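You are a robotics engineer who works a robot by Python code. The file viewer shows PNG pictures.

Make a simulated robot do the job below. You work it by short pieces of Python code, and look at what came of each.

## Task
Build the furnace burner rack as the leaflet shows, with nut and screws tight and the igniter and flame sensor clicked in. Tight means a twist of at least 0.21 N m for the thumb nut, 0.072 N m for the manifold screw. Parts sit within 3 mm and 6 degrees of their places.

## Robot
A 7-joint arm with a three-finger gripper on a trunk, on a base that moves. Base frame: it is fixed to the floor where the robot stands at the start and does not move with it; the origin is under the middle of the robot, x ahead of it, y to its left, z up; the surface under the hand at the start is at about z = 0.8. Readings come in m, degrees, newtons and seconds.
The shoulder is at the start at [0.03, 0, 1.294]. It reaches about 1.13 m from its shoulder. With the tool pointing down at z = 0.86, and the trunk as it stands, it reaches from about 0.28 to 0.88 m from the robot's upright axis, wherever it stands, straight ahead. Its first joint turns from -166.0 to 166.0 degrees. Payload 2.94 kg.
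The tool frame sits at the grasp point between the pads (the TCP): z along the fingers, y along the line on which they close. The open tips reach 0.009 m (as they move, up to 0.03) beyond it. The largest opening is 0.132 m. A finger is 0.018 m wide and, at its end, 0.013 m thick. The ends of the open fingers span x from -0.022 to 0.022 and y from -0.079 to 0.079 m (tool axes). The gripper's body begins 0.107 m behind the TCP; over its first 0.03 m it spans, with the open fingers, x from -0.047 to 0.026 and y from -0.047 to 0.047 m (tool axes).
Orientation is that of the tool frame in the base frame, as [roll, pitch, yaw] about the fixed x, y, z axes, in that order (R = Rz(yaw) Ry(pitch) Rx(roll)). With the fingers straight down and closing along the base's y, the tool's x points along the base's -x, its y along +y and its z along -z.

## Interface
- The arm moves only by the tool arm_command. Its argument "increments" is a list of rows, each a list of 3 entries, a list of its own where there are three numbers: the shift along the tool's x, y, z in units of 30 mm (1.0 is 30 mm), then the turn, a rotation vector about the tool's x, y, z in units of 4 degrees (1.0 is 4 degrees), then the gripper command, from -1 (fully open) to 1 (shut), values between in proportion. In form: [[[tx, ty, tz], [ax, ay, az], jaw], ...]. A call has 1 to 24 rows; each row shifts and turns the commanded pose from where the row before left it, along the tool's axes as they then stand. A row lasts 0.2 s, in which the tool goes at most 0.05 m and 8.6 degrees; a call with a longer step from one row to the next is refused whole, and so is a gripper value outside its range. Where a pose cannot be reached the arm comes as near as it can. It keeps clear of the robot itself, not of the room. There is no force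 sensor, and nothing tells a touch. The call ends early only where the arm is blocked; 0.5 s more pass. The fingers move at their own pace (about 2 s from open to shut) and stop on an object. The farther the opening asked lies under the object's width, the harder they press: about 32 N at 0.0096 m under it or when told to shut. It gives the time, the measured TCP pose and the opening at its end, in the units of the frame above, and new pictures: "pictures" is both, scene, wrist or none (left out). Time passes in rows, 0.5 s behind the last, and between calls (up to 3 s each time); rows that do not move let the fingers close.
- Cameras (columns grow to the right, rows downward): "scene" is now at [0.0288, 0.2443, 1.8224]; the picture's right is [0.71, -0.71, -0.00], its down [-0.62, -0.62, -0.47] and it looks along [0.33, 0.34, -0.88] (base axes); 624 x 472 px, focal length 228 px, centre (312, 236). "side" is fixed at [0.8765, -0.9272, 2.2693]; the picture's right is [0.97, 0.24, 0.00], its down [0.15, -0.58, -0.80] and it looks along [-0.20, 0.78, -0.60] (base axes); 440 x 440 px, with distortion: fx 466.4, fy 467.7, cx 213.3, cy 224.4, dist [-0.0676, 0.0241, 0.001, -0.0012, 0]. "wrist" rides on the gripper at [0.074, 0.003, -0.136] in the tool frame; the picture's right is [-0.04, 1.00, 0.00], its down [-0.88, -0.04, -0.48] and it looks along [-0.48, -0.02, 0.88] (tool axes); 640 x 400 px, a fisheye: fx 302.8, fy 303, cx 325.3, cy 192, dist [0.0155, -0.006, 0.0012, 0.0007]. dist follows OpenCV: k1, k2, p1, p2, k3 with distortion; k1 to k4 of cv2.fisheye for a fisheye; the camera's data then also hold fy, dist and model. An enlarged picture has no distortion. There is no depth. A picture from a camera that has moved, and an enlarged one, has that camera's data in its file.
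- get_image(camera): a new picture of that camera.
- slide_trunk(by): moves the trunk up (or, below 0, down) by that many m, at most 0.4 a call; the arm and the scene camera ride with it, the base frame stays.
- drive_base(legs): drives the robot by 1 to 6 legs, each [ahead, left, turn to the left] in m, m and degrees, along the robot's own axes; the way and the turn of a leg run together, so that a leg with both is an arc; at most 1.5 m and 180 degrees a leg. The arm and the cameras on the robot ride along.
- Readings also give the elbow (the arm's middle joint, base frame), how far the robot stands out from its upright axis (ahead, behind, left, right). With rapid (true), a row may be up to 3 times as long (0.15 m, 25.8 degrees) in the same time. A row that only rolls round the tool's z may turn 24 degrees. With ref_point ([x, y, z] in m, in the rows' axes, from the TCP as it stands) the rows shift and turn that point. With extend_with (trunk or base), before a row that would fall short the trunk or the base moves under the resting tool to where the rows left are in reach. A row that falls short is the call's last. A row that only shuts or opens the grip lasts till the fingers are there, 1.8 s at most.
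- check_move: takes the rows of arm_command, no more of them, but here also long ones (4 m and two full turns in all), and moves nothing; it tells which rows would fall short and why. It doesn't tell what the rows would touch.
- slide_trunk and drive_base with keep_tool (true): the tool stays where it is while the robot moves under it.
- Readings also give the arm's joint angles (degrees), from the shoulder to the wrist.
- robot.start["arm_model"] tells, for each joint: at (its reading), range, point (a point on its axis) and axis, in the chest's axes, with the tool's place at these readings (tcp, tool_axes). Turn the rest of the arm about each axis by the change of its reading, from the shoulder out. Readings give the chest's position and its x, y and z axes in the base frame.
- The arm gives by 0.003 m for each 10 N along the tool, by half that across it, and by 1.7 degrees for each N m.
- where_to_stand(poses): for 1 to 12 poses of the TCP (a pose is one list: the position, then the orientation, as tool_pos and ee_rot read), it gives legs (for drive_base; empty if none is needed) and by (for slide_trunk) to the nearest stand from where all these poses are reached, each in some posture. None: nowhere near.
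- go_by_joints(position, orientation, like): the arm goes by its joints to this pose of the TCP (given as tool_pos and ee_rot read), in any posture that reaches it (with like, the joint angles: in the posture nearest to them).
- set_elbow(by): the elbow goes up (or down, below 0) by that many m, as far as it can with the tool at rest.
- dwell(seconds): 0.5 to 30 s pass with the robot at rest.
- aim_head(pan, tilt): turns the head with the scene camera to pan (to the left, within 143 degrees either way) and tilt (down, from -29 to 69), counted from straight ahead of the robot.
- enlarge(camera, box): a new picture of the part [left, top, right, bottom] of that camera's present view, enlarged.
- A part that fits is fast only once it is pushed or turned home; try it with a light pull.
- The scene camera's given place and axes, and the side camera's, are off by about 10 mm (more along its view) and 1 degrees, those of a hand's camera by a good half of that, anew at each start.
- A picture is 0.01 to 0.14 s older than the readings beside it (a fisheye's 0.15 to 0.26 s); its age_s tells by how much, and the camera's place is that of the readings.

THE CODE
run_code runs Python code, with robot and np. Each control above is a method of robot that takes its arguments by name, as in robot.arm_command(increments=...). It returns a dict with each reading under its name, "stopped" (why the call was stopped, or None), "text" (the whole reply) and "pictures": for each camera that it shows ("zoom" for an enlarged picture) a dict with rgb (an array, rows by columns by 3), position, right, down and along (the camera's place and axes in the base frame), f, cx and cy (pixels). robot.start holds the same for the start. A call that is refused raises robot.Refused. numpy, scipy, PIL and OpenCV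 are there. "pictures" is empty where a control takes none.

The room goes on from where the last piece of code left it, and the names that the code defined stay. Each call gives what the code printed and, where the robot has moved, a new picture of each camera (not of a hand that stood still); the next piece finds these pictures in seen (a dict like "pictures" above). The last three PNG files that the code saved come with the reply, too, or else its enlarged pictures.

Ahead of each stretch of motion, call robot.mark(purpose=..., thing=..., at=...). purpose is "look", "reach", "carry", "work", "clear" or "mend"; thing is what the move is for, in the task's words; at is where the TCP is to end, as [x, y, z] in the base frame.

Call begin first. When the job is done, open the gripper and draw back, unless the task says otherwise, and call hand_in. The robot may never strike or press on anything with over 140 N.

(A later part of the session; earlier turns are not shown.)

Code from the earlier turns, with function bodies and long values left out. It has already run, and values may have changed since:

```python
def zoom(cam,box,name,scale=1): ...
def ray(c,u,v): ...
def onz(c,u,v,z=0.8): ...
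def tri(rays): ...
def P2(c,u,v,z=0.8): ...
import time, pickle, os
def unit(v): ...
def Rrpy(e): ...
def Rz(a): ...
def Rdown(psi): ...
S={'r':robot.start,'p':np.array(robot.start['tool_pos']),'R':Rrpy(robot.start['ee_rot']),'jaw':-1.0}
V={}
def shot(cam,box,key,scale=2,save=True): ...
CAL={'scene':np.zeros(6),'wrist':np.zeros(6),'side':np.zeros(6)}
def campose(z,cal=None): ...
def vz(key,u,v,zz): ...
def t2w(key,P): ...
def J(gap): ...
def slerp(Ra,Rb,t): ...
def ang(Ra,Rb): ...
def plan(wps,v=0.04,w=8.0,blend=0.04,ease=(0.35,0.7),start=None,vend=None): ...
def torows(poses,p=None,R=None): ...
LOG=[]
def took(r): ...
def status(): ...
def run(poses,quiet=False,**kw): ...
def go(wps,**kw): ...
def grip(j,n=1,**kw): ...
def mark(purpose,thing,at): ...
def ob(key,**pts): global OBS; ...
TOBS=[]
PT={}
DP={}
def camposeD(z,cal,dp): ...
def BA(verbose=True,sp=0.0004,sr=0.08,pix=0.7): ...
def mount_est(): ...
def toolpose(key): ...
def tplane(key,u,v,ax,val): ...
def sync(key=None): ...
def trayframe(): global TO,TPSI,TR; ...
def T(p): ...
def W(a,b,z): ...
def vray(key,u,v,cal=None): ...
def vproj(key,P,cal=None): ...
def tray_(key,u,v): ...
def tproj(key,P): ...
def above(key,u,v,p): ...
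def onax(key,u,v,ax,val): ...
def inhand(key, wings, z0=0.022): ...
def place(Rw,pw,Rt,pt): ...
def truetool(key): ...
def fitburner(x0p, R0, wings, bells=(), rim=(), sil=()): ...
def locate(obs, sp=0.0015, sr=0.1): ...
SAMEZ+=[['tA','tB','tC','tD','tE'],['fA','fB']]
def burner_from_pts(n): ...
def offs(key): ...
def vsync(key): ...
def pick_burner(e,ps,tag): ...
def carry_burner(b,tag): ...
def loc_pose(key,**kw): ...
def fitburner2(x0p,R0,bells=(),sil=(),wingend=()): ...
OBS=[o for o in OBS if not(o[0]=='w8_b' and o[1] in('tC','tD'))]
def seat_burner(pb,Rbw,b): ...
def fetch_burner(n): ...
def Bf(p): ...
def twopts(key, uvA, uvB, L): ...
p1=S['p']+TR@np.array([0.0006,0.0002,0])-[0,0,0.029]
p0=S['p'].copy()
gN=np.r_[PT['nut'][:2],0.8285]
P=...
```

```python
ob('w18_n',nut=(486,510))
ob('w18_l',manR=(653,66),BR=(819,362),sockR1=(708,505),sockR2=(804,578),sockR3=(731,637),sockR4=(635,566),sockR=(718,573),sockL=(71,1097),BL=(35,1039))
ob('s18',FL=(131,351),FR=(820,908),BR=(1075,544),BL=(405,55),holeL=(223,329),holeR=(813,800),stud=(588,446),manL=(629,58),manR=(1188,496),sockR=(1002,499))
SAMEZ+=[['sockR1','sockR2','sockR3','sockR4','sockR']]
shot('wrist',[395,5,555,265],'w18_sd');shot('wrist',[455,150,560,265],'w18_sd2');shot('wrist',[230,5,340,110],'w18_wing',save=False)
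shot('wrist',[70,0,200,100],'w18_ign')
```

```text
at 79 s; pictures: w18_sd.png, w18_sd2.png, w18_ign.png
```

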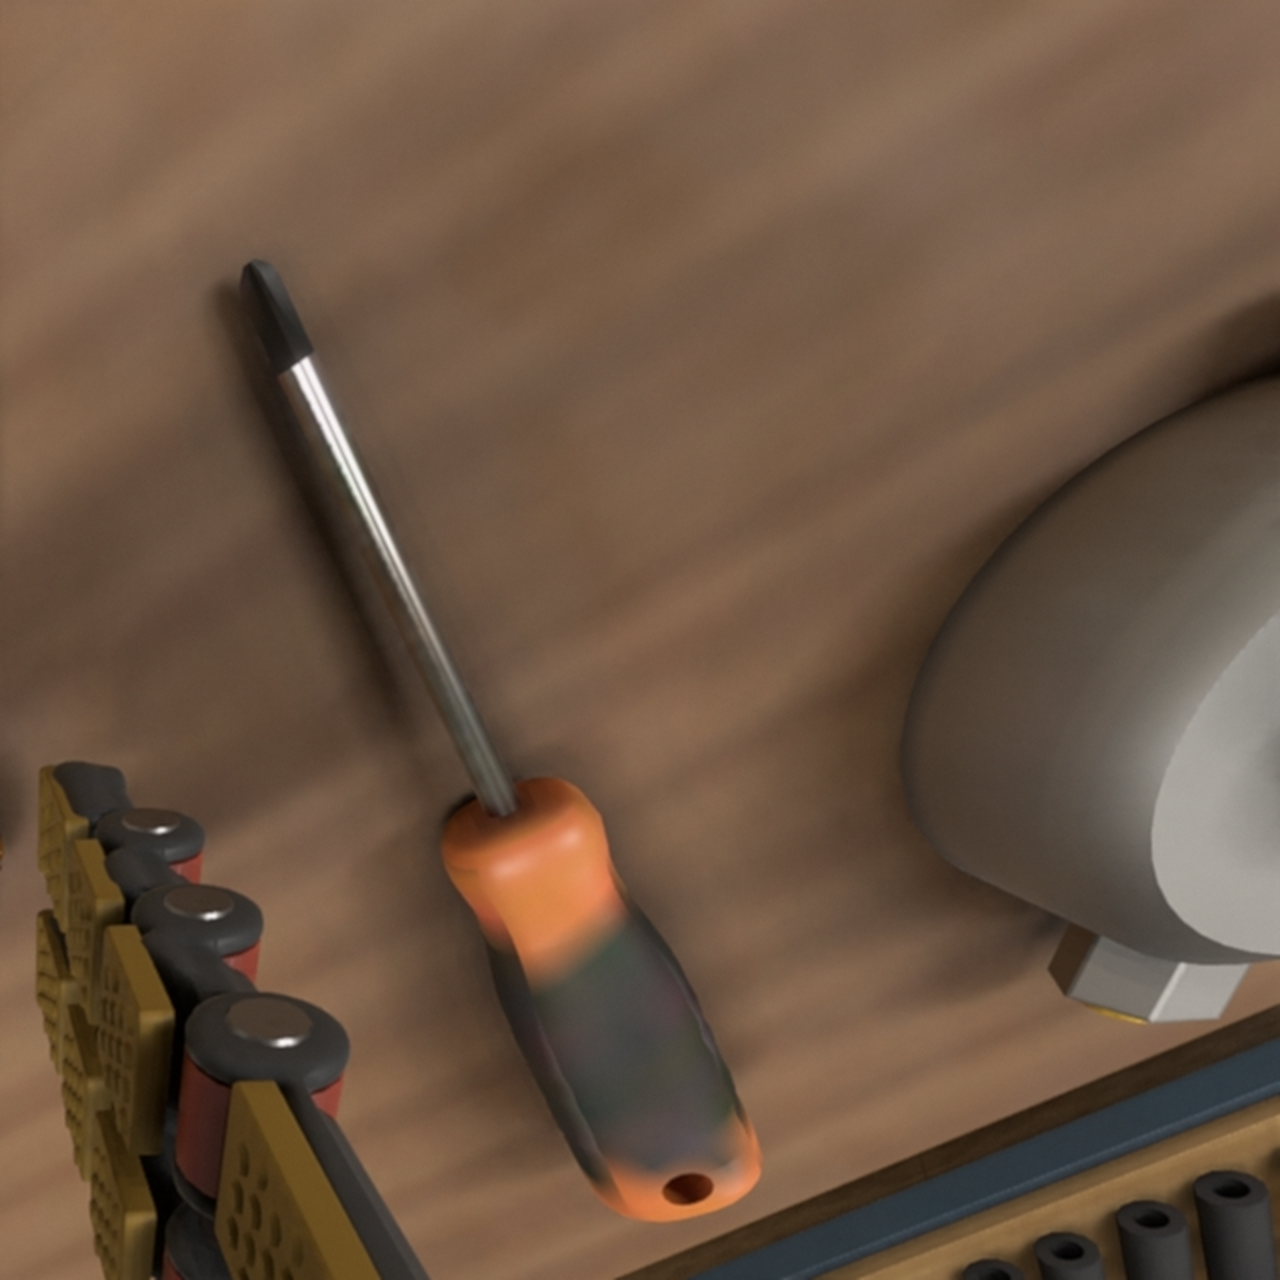

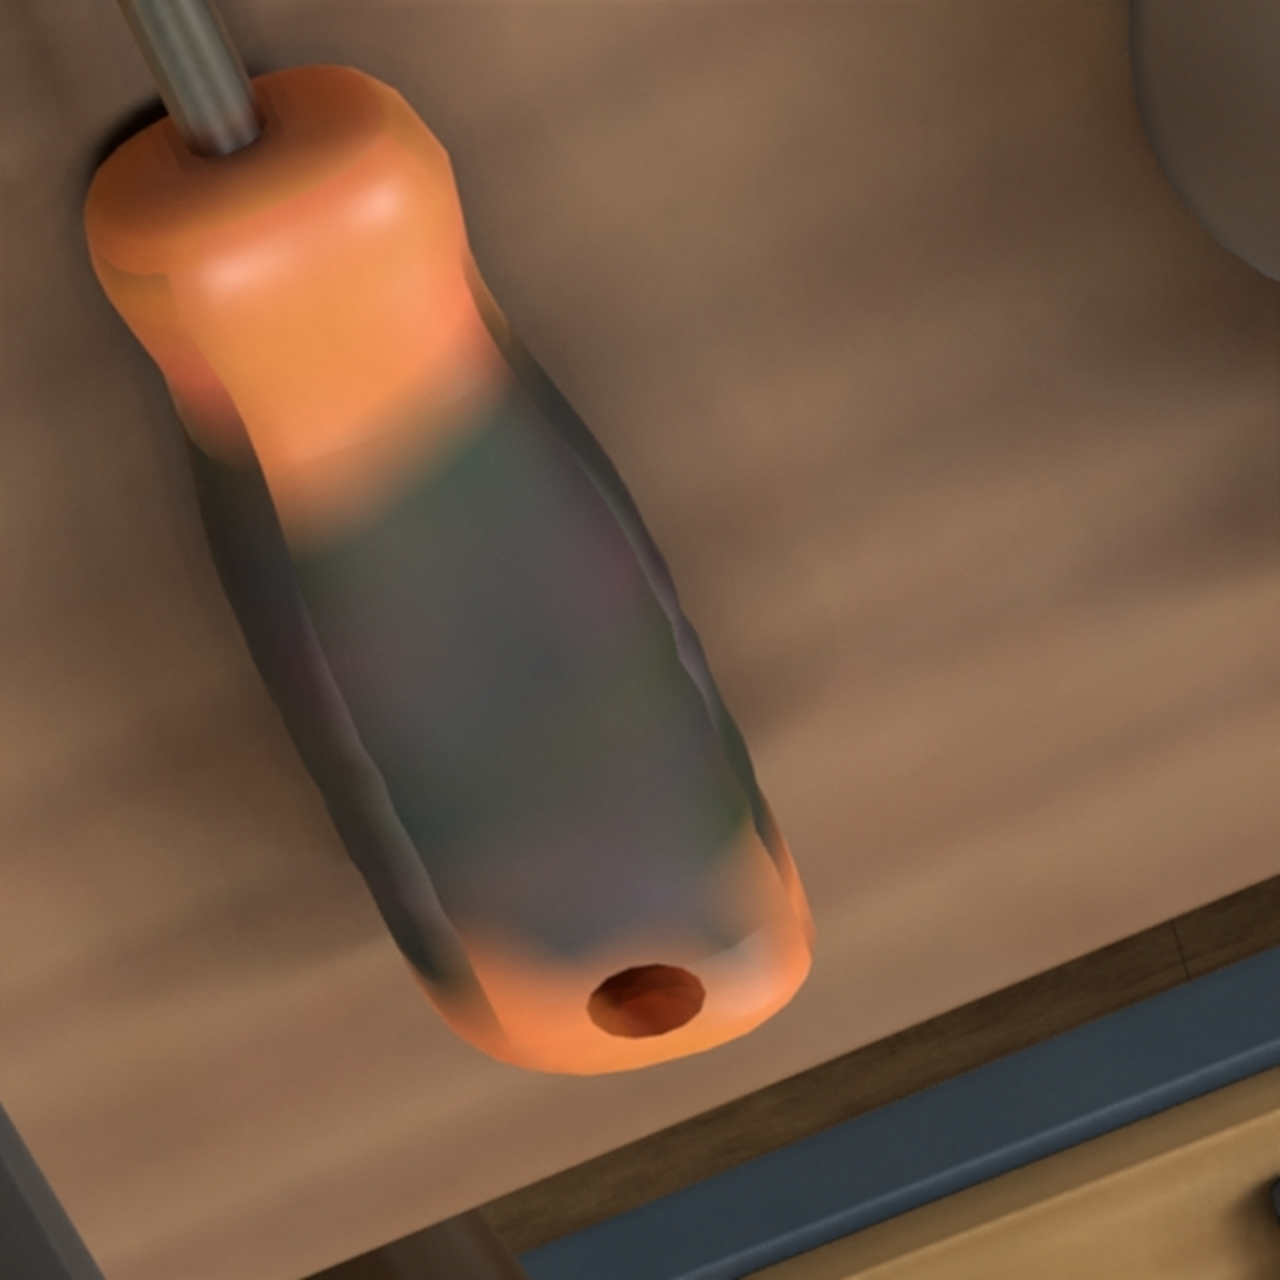

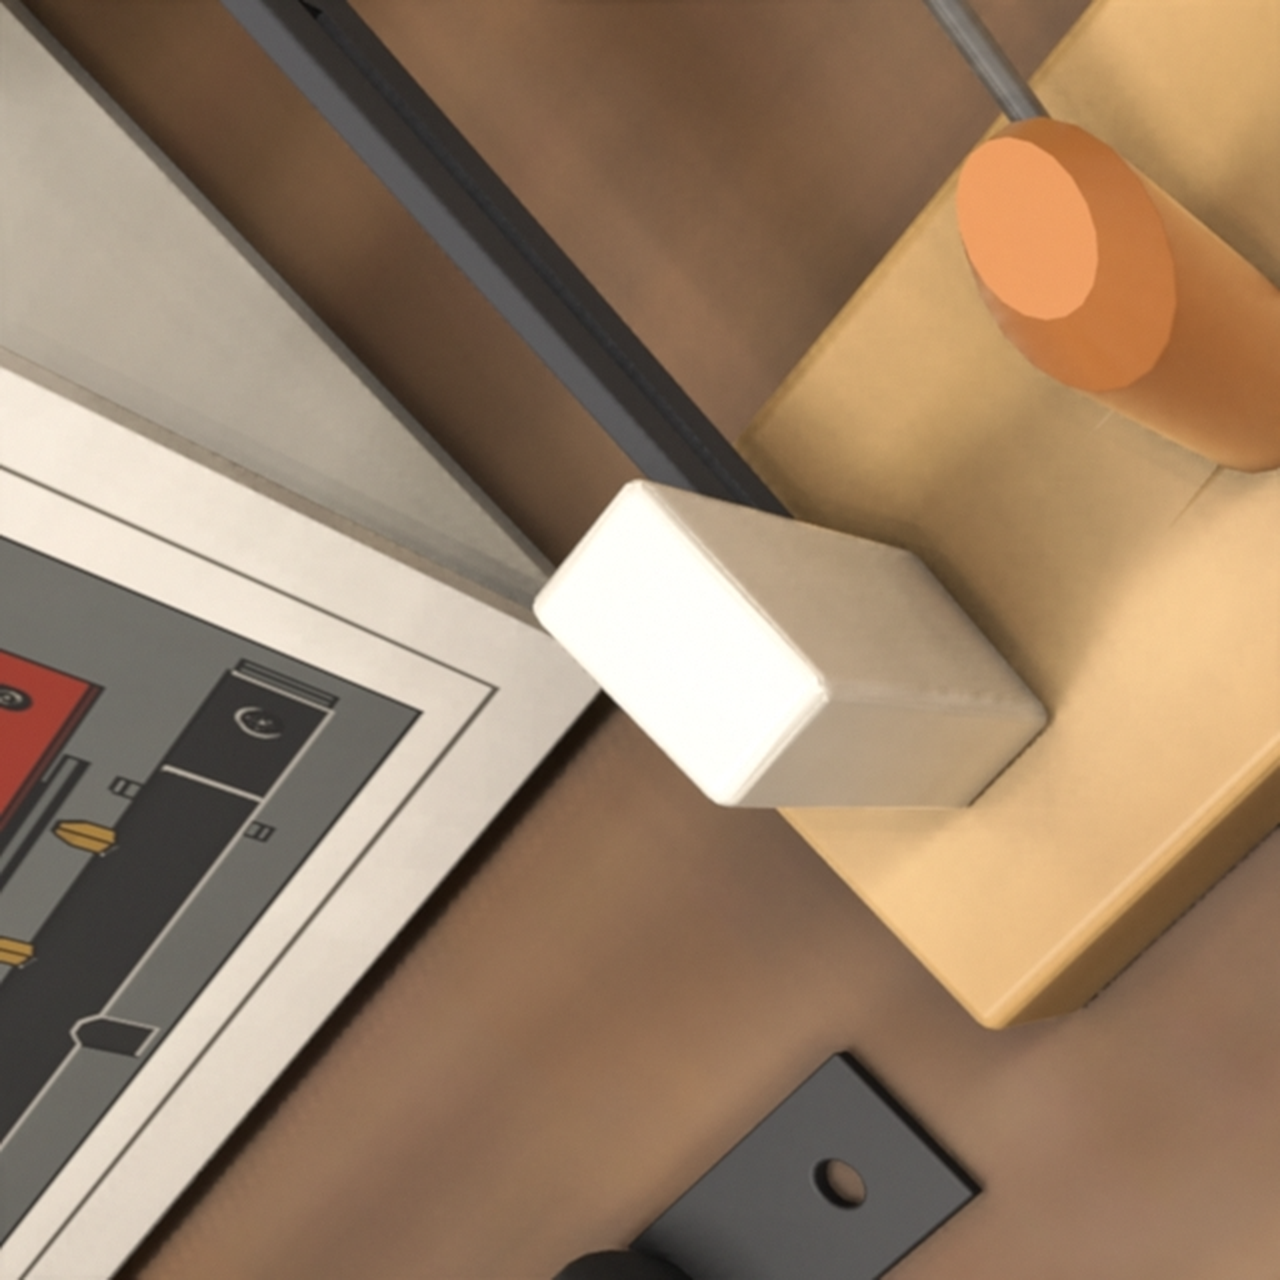

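```python
ob('w18_sd',sdTip=(255,261),sdHole=(688,1189));ob('w18_sd2',sdHole=(646,1000))
ob('w18_ign',sensTop=(1027,228),manR=(839,1183),ign2=(638,479),ign1=(532,606),ign4=(722,807),ign3=(827,690))
ob('w3_block',ign1=(1001,915),ign2=(912,886),ign3=(935,796),ign4=(1026,822))
SAMEZ+=[['ign1','ign2','ign3','ign4']]
# tips at mid openings tie the tool frame to the camera
MOUNT=mount_est();print(MOUNT[0])
t0=time.time();out=BA(sp=0.0008,verbose=False);trayframe();print(time.time()-t0,CAL['wrist'][:3]*1e3,np.degrees(CAL['wrist'][3:]),TO,TPSI,PT['FL'][2])
for n in ['stud','nut','sockL','sockR','ign1','ign2','ign3','ign4','sensTop','scr1','scr2','sdTip','sdHole','manL','manR','holeL','holeR']: print(n,PT[n],T(PT[n]))
tp,tR=offs('w18_n');print('nut in tool',tR.T@(PT['nut']-tp))
zn=PT['nut'][2]
print('dia',np.linalg.norm(vz('w18_n',324,505,zn)-vz('w18_n',649,505,zn)),'hole',np.linalg.norm(vz('w18_n',446,510,zn)-vz('w18_n',526,510,zn)))
p=vz('w18_n',486,357,zn);print(p,above('w18_n',486,316,p))
print(tplane('w18_n',733,314,0,.022),tplane('w18_n',730,540,0,.004),tplane('w18_n',728,634,0,-.004),tplane('w18_n',236,495,0,.009),tplane('w18_n',255,698,0,-.009))
def savestate():
    pickle.dump(dict(V=V,OBS=OBS,TOBS=TOBS,PT=PT,DP=DP,CAL=CAL,SAMEZ=SAMEZ,LOG=LOG,MOUNT=MOUNT),open('state.pkl','wb'))
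savestate()
```

```text
[ 0.0734  0.0035 -0.1357]
24.954345703125 [-1.2819 -3.6544  1.6291] [-0.2267  0.2619 -0.3689] [0.2643 0.8308 0.    ] 25.00666920178144 0.7981221240783657
stud [0.2644 0.831  0.8598] [0.0001 0.0001 0.8598]
nut [0.4492 0.5914 0.8116] [ 0.0663 -0.2951  0.8116]
sockL [0.3084 1.0061 0.8182] [0.1141 0.1401 0.8182]
sockR [0.4269 0.7523 0.8181] [ 0.1142 -0.1399  0.8181]
ign1 [0.5625 0.6832 0.8524] [ 0.2078 -0.2599  0.8524]
ign2 [0.568  0.6694 0.8525] [ 0.207  -0.2747  0.8525]
ign3 [0.5523 0.6629 0.8524] [ 0.19   -0.274   0.8524]
ign4 [0.5465 0.6766 0.8524] [ 0.1905 -0.2591  0.8524]
sensTop [0.5748 0.6317 0.8533] [ 0.1972 -0.3118  0.8533]
scr1 [0.5914 0.5925 0.8209] [ 0.1956 -0.3543  0.8209]
scr2 [0.6049 0.5602 0.8208] [ 0.1943 -0.3892  0.8208]
sdTip [0.5303 0.5248 0.8012] [ 0.1117 -0.3899  0.8012]
sdHole [0.3537 0.4549 0.8278] [-0.0779 -0.3785  0.8278]
manL [0.4032 1.0017 0.7992] [0.1981 0.0961 0.7992]
manR [0.5124 0.7264 0.7992] [ 0.1807 -0.1995  0.7992]
holeL [0.1639 0.9471 0.8174] [-0.0418  0.1478  0.8174]
holeR [0.2888 0.679  0.8173] [-0.042  -0.148   0.8173]
true-cmd [ 0.3996 -0.2576  0.0466] [0.1417 0.0082 0.2124]
nut in tool [-0.0004  0.0002  0.0469]
dia 0.027144509135342644 hole 0.006689210236572349
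[0.4623 0.5887 0.8116] [0.4623 0.5887 0.8013]
[0.022  0.0187 0.0287] [0.004  0.0188 0.0293] [-0.004   0.0188  0.0294] [ 0.009  -0.0184  0.0294] [-0.009  -0.0186  0.0308]
at 79 s; pictures: none, as the robot has not moved
```

```python
g=S['p'].copy();g[:2]+=(PT['nut']-tp)[:2];g[2]=0.8295
P=plan([(g,None,J(0.036))],v=0.011)
run(P+[P[-1]]+[(g,S['R'],J(0.016))]*2)
shot('wrist',[265,120,385,240],'w19_n',scale=1.5)
if 0.024<S['r']['finger_gap']<0.029:
    pT=np.r_[PT['stud'][:2],0.8598+0.034]
    mark('carry','thumb nut',pT)
    P=plan([(np.r_[g[:2],0.925],None,None),(np.r_[pT[:2],0.935],Rdown(219),None),(pT+[0,0,0.012],None,None)],v=0.035,blend=0.035)
    run(P+[P[-1]]*2)
    shot('wrist',[265,120,385,240],'w20_n',scale=1.5);shot('wrist',[380,40,600,260],'w20_r');shot('wrist',[50,60,290,300],'w20_l')
```

```text
8 rows
t 81.8 pos [0.4479, 0.5911, 0.8299] rot [-180.0, -0.1, -9.8] gap 0.0268 j [-1.9, 36.1, 42.0, 83.6, 0.2, 17.9, -147.3] stop None
  meas-cmd mm [-0.8955 -0.5704  0.4   ] deg [-0.0172 -0.0985  0.2   ] base [-0.0706, 0.3687, 20.9] chest z 1.2931
16 rows
t 85.5 pos [0.2627, 0.8293, 0.9048] rot [-179.9, 0.0, 39.0] gap 0.0268 j [-34.4, 28.3, 39.7, 87.6, 0.3, 24.1, -163.7] stop None
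  meas-cmd mm [-1.6506 -1.6828 -1.    ] deg [ 0.0777  0.0629 -0.    ] base [-0.0706, 0.3687, 20.9] chest z 1.2925
at 86 s; pictures: scene, wrist, side, w20_n.png, w20_r.png, w20_l.png
```

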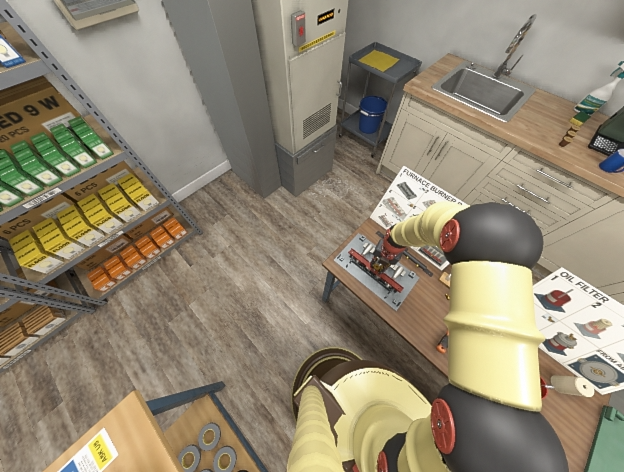

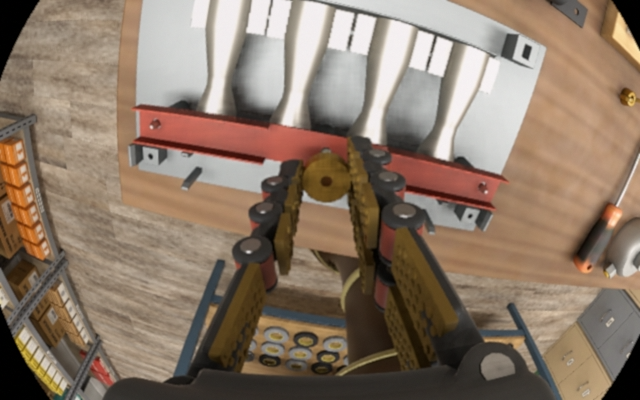

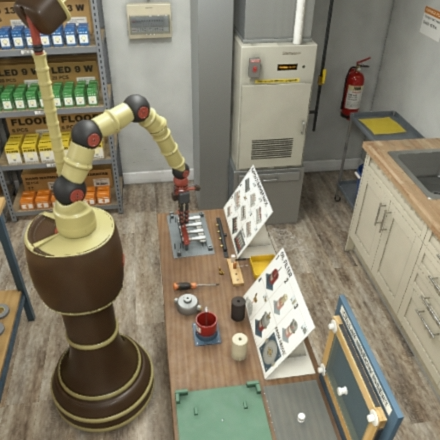

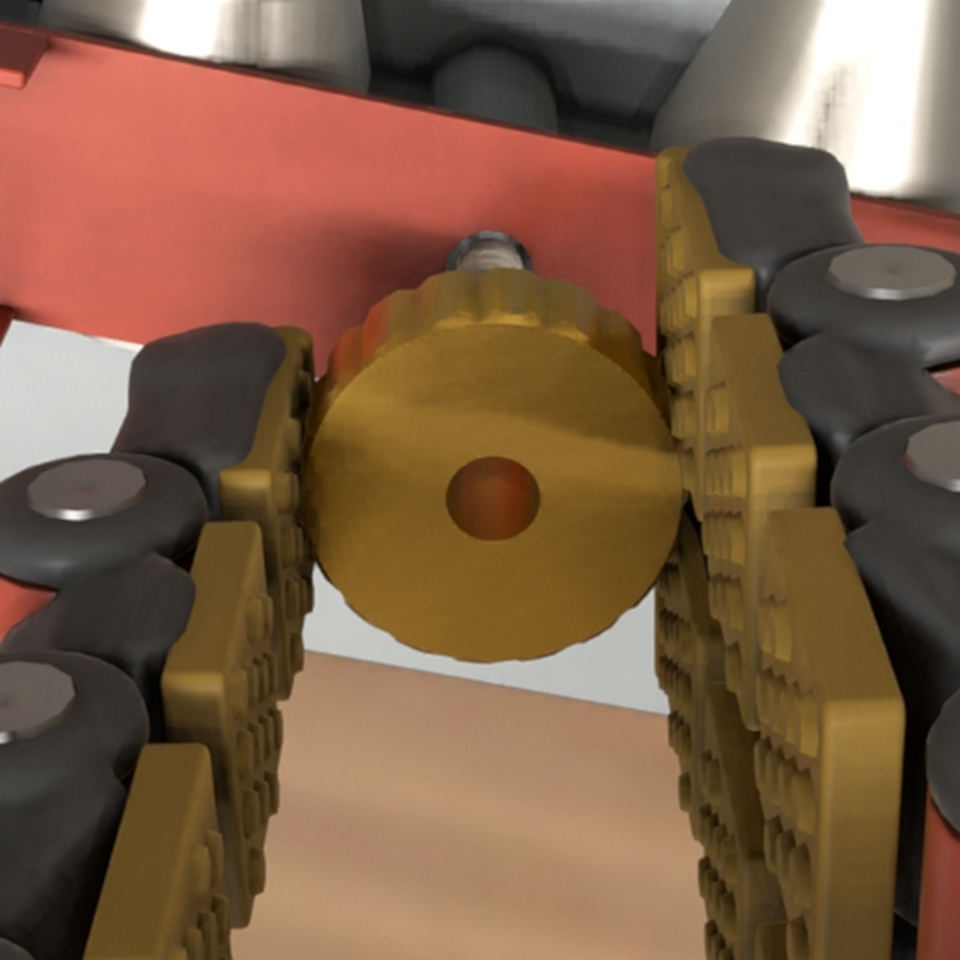

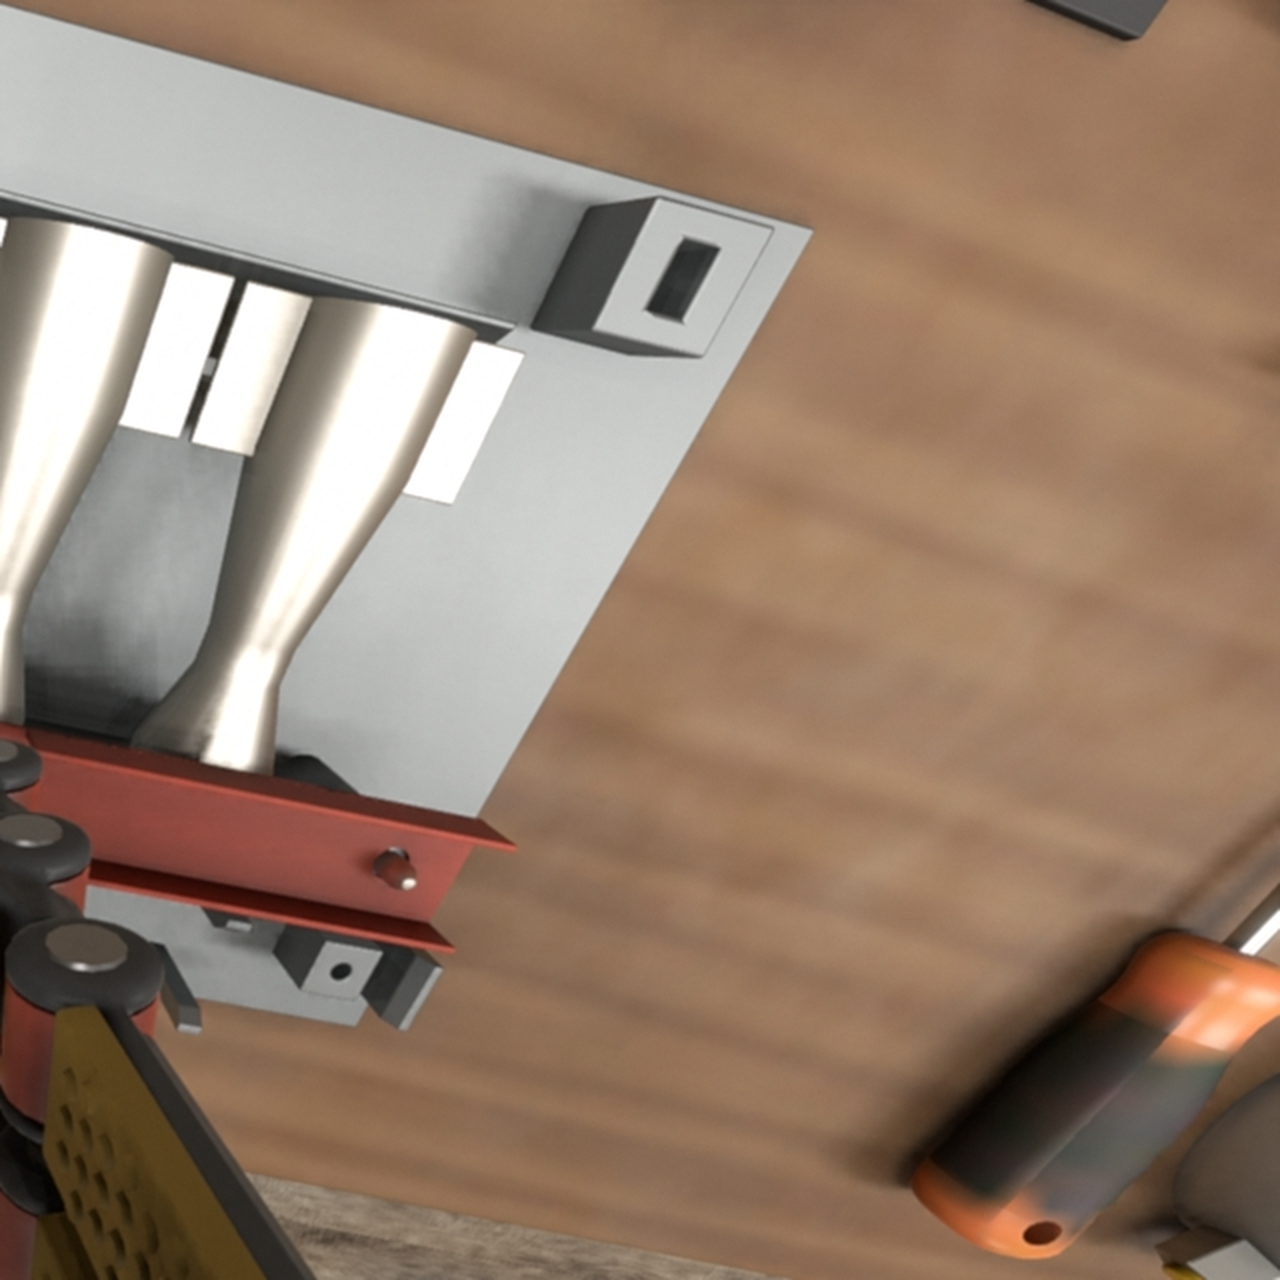

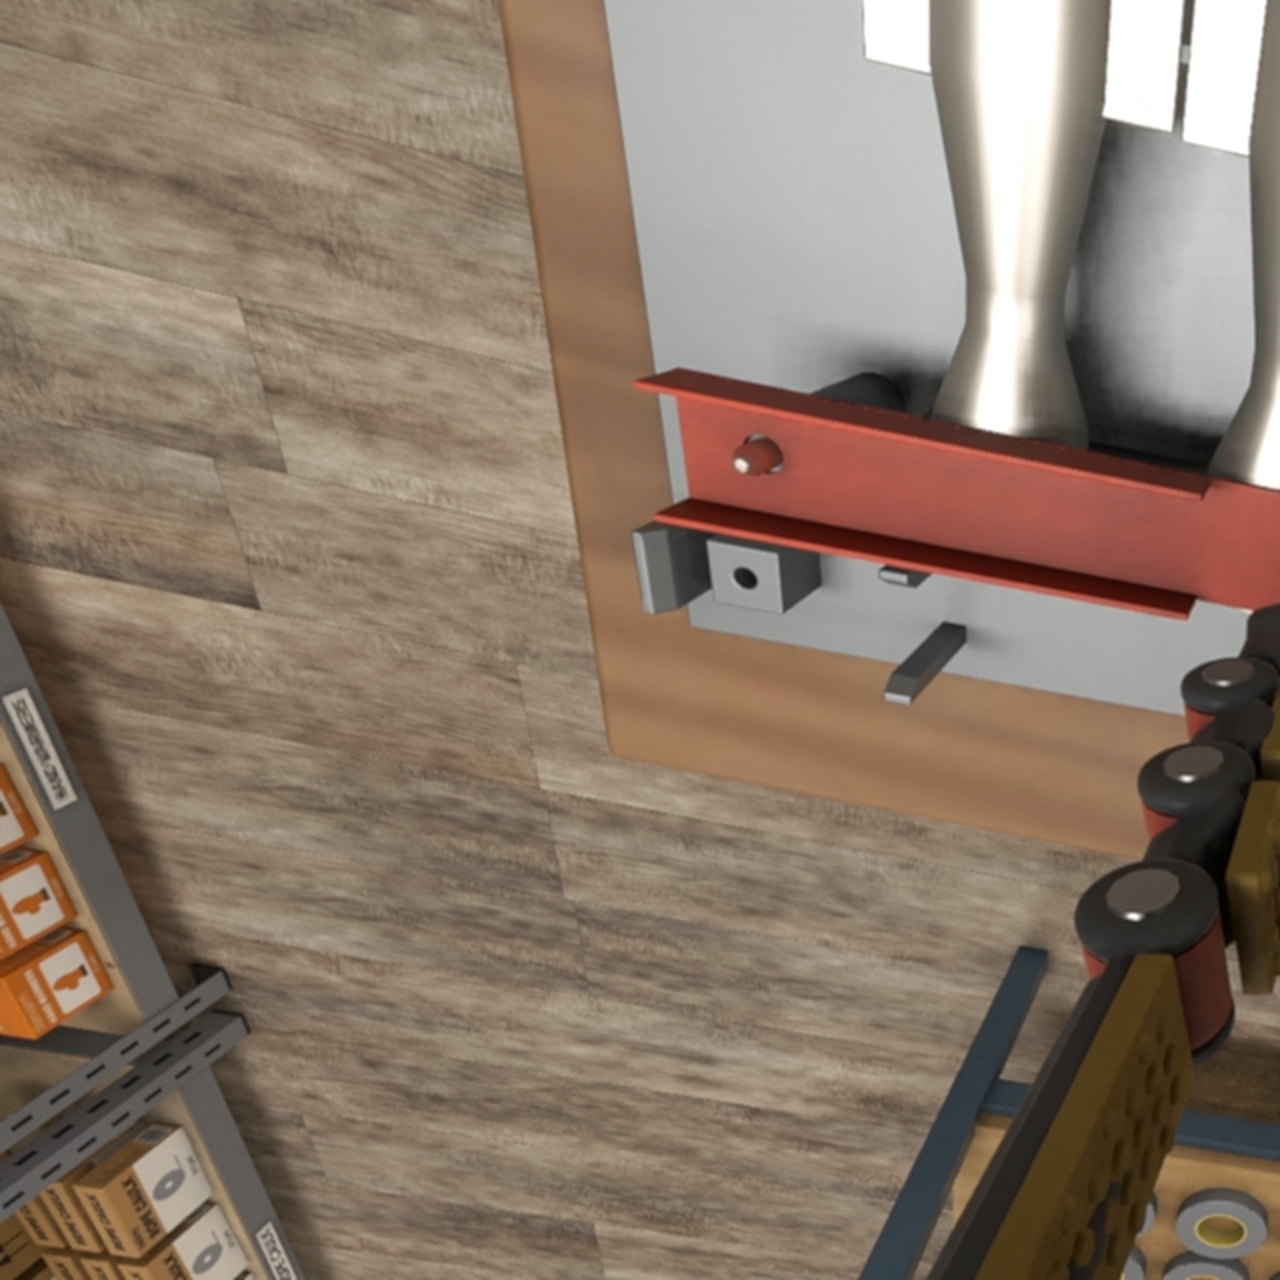

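```python
ob('w20_r',BR=(813,231),sockR=(683,280),sockR1=(774,228),sockR2=(703,357),sockR3=(592,331),sockR4=(658,197),pinR=(409,883),holeR=(341,971),FR=(355,1024),sdHole=(1042,1232))
ob('w20_l',pinL=(740,465),holeL=(745,577),FL=(691,626))
loc_pose('w20_n');tp,tR=offs('w20_n')
for zt_ in (0.017,0.018,0.019,0.02):
    c=tplane('w20_n',493,498,2,zt_);print(c,T(tp+tR@c),np.linalg.norm(tplane('w20_n',446,498,2,zt_)-tplane('w20_n',540,498,2,zt_)),np.linalg.norm(tplane('w20_n',490,323,2,zt_)-tplane('w20_n',495,662,2,zt_)))
print(np.linalg.norm(vz('w18_n',486,357,zn)-vz('w18_n',486,656,zn)))
shot('scene',[355,250,400,285],'s20')
print(vproj('s20',tp+tR@tplane('w20_n',493,498,2,0.018)))
```

```text
locate [-0.5033 -0.2041 -1.2243] [-0.0047  0.0302  0.0968] resid [ 0.4 -0.1 -0.3 -1.4 -0.3  1.1 -1.  -0.4  0.3 -2.2 -0.2  0.5  0.6  0.8  0.1  0.3  0.3  0.8 -0.2 -0.   0.3  0.6  0.1  0.4  0.  -0.9]
true-cmd [-0.9805 -0.4179 -0.3278] [0.0774 0.1265 0.0128]
[0.0006 0.0006 0.017 ] [-0.0002 -0.0002  0.8885] 0.006696053585069931 0.026996543051622083
[0.0001 0.0005 0.018 ] [-0.0007 -0.0003  0.8875] 0.0067408423769994685 0.02717711845087693
[-0.0004  0.0005  0.019 ] [-0.0012 -0.0004  0.8865] 0.006785631168929003 0.02735769385013177
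[-0.0009  0.0005  0.02  ] [-0.0017 -0.0005  0.8855] 0.0068304199608585385 0.02753826924938663
0.027031288730450975
[607.7415 453.9088]
at 86 s; pictures: s20.png
```

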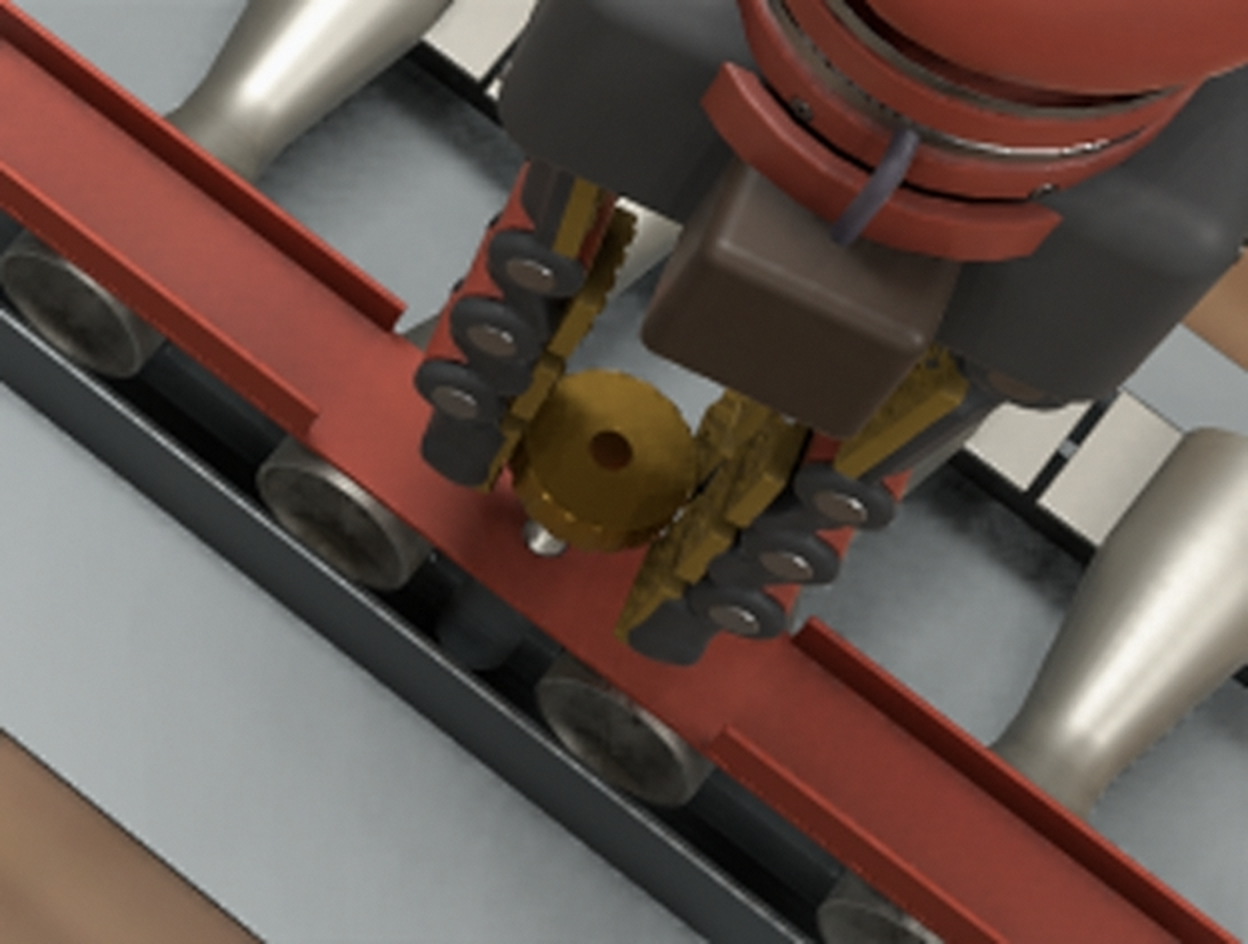

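```python
p1=S['p']+TR@np.array([0.0006,0.0004,0])-[0,0,0.0175]
P=plan([(p1+[0,0,0.012],None,None),(p1,None,None)],v=0.004,blend=0.002)
run(P+[P[-1]]*2)
shot('wrist',[265,120,385,240],'w21_n',scale=1.5);shot('wrist',[380,40,600,260],'w21_r');shot('wrist',[50,60,290,300],'w21_l')
```

```text
9 rows
t 87.4 pos [0.2639, 0.8303, 0.8874] rot [-179.9, 0.0, 39.0] gap 0.0268 j [-34.4, 30.3, 40.2, 86.4, 0.3, 22.9, -163.7] stop None
  meas-cmd mm [-0.8253 -1.2989 -0.9   ] deg [ 0.0777  0.0629 -0.    ] base [-0.0706, 0.3686, 20.9] chest z 1.2925
at 87 s; pictures: scene, wrist, side, w21_n.png, w21_r.png, w21_l.png
```

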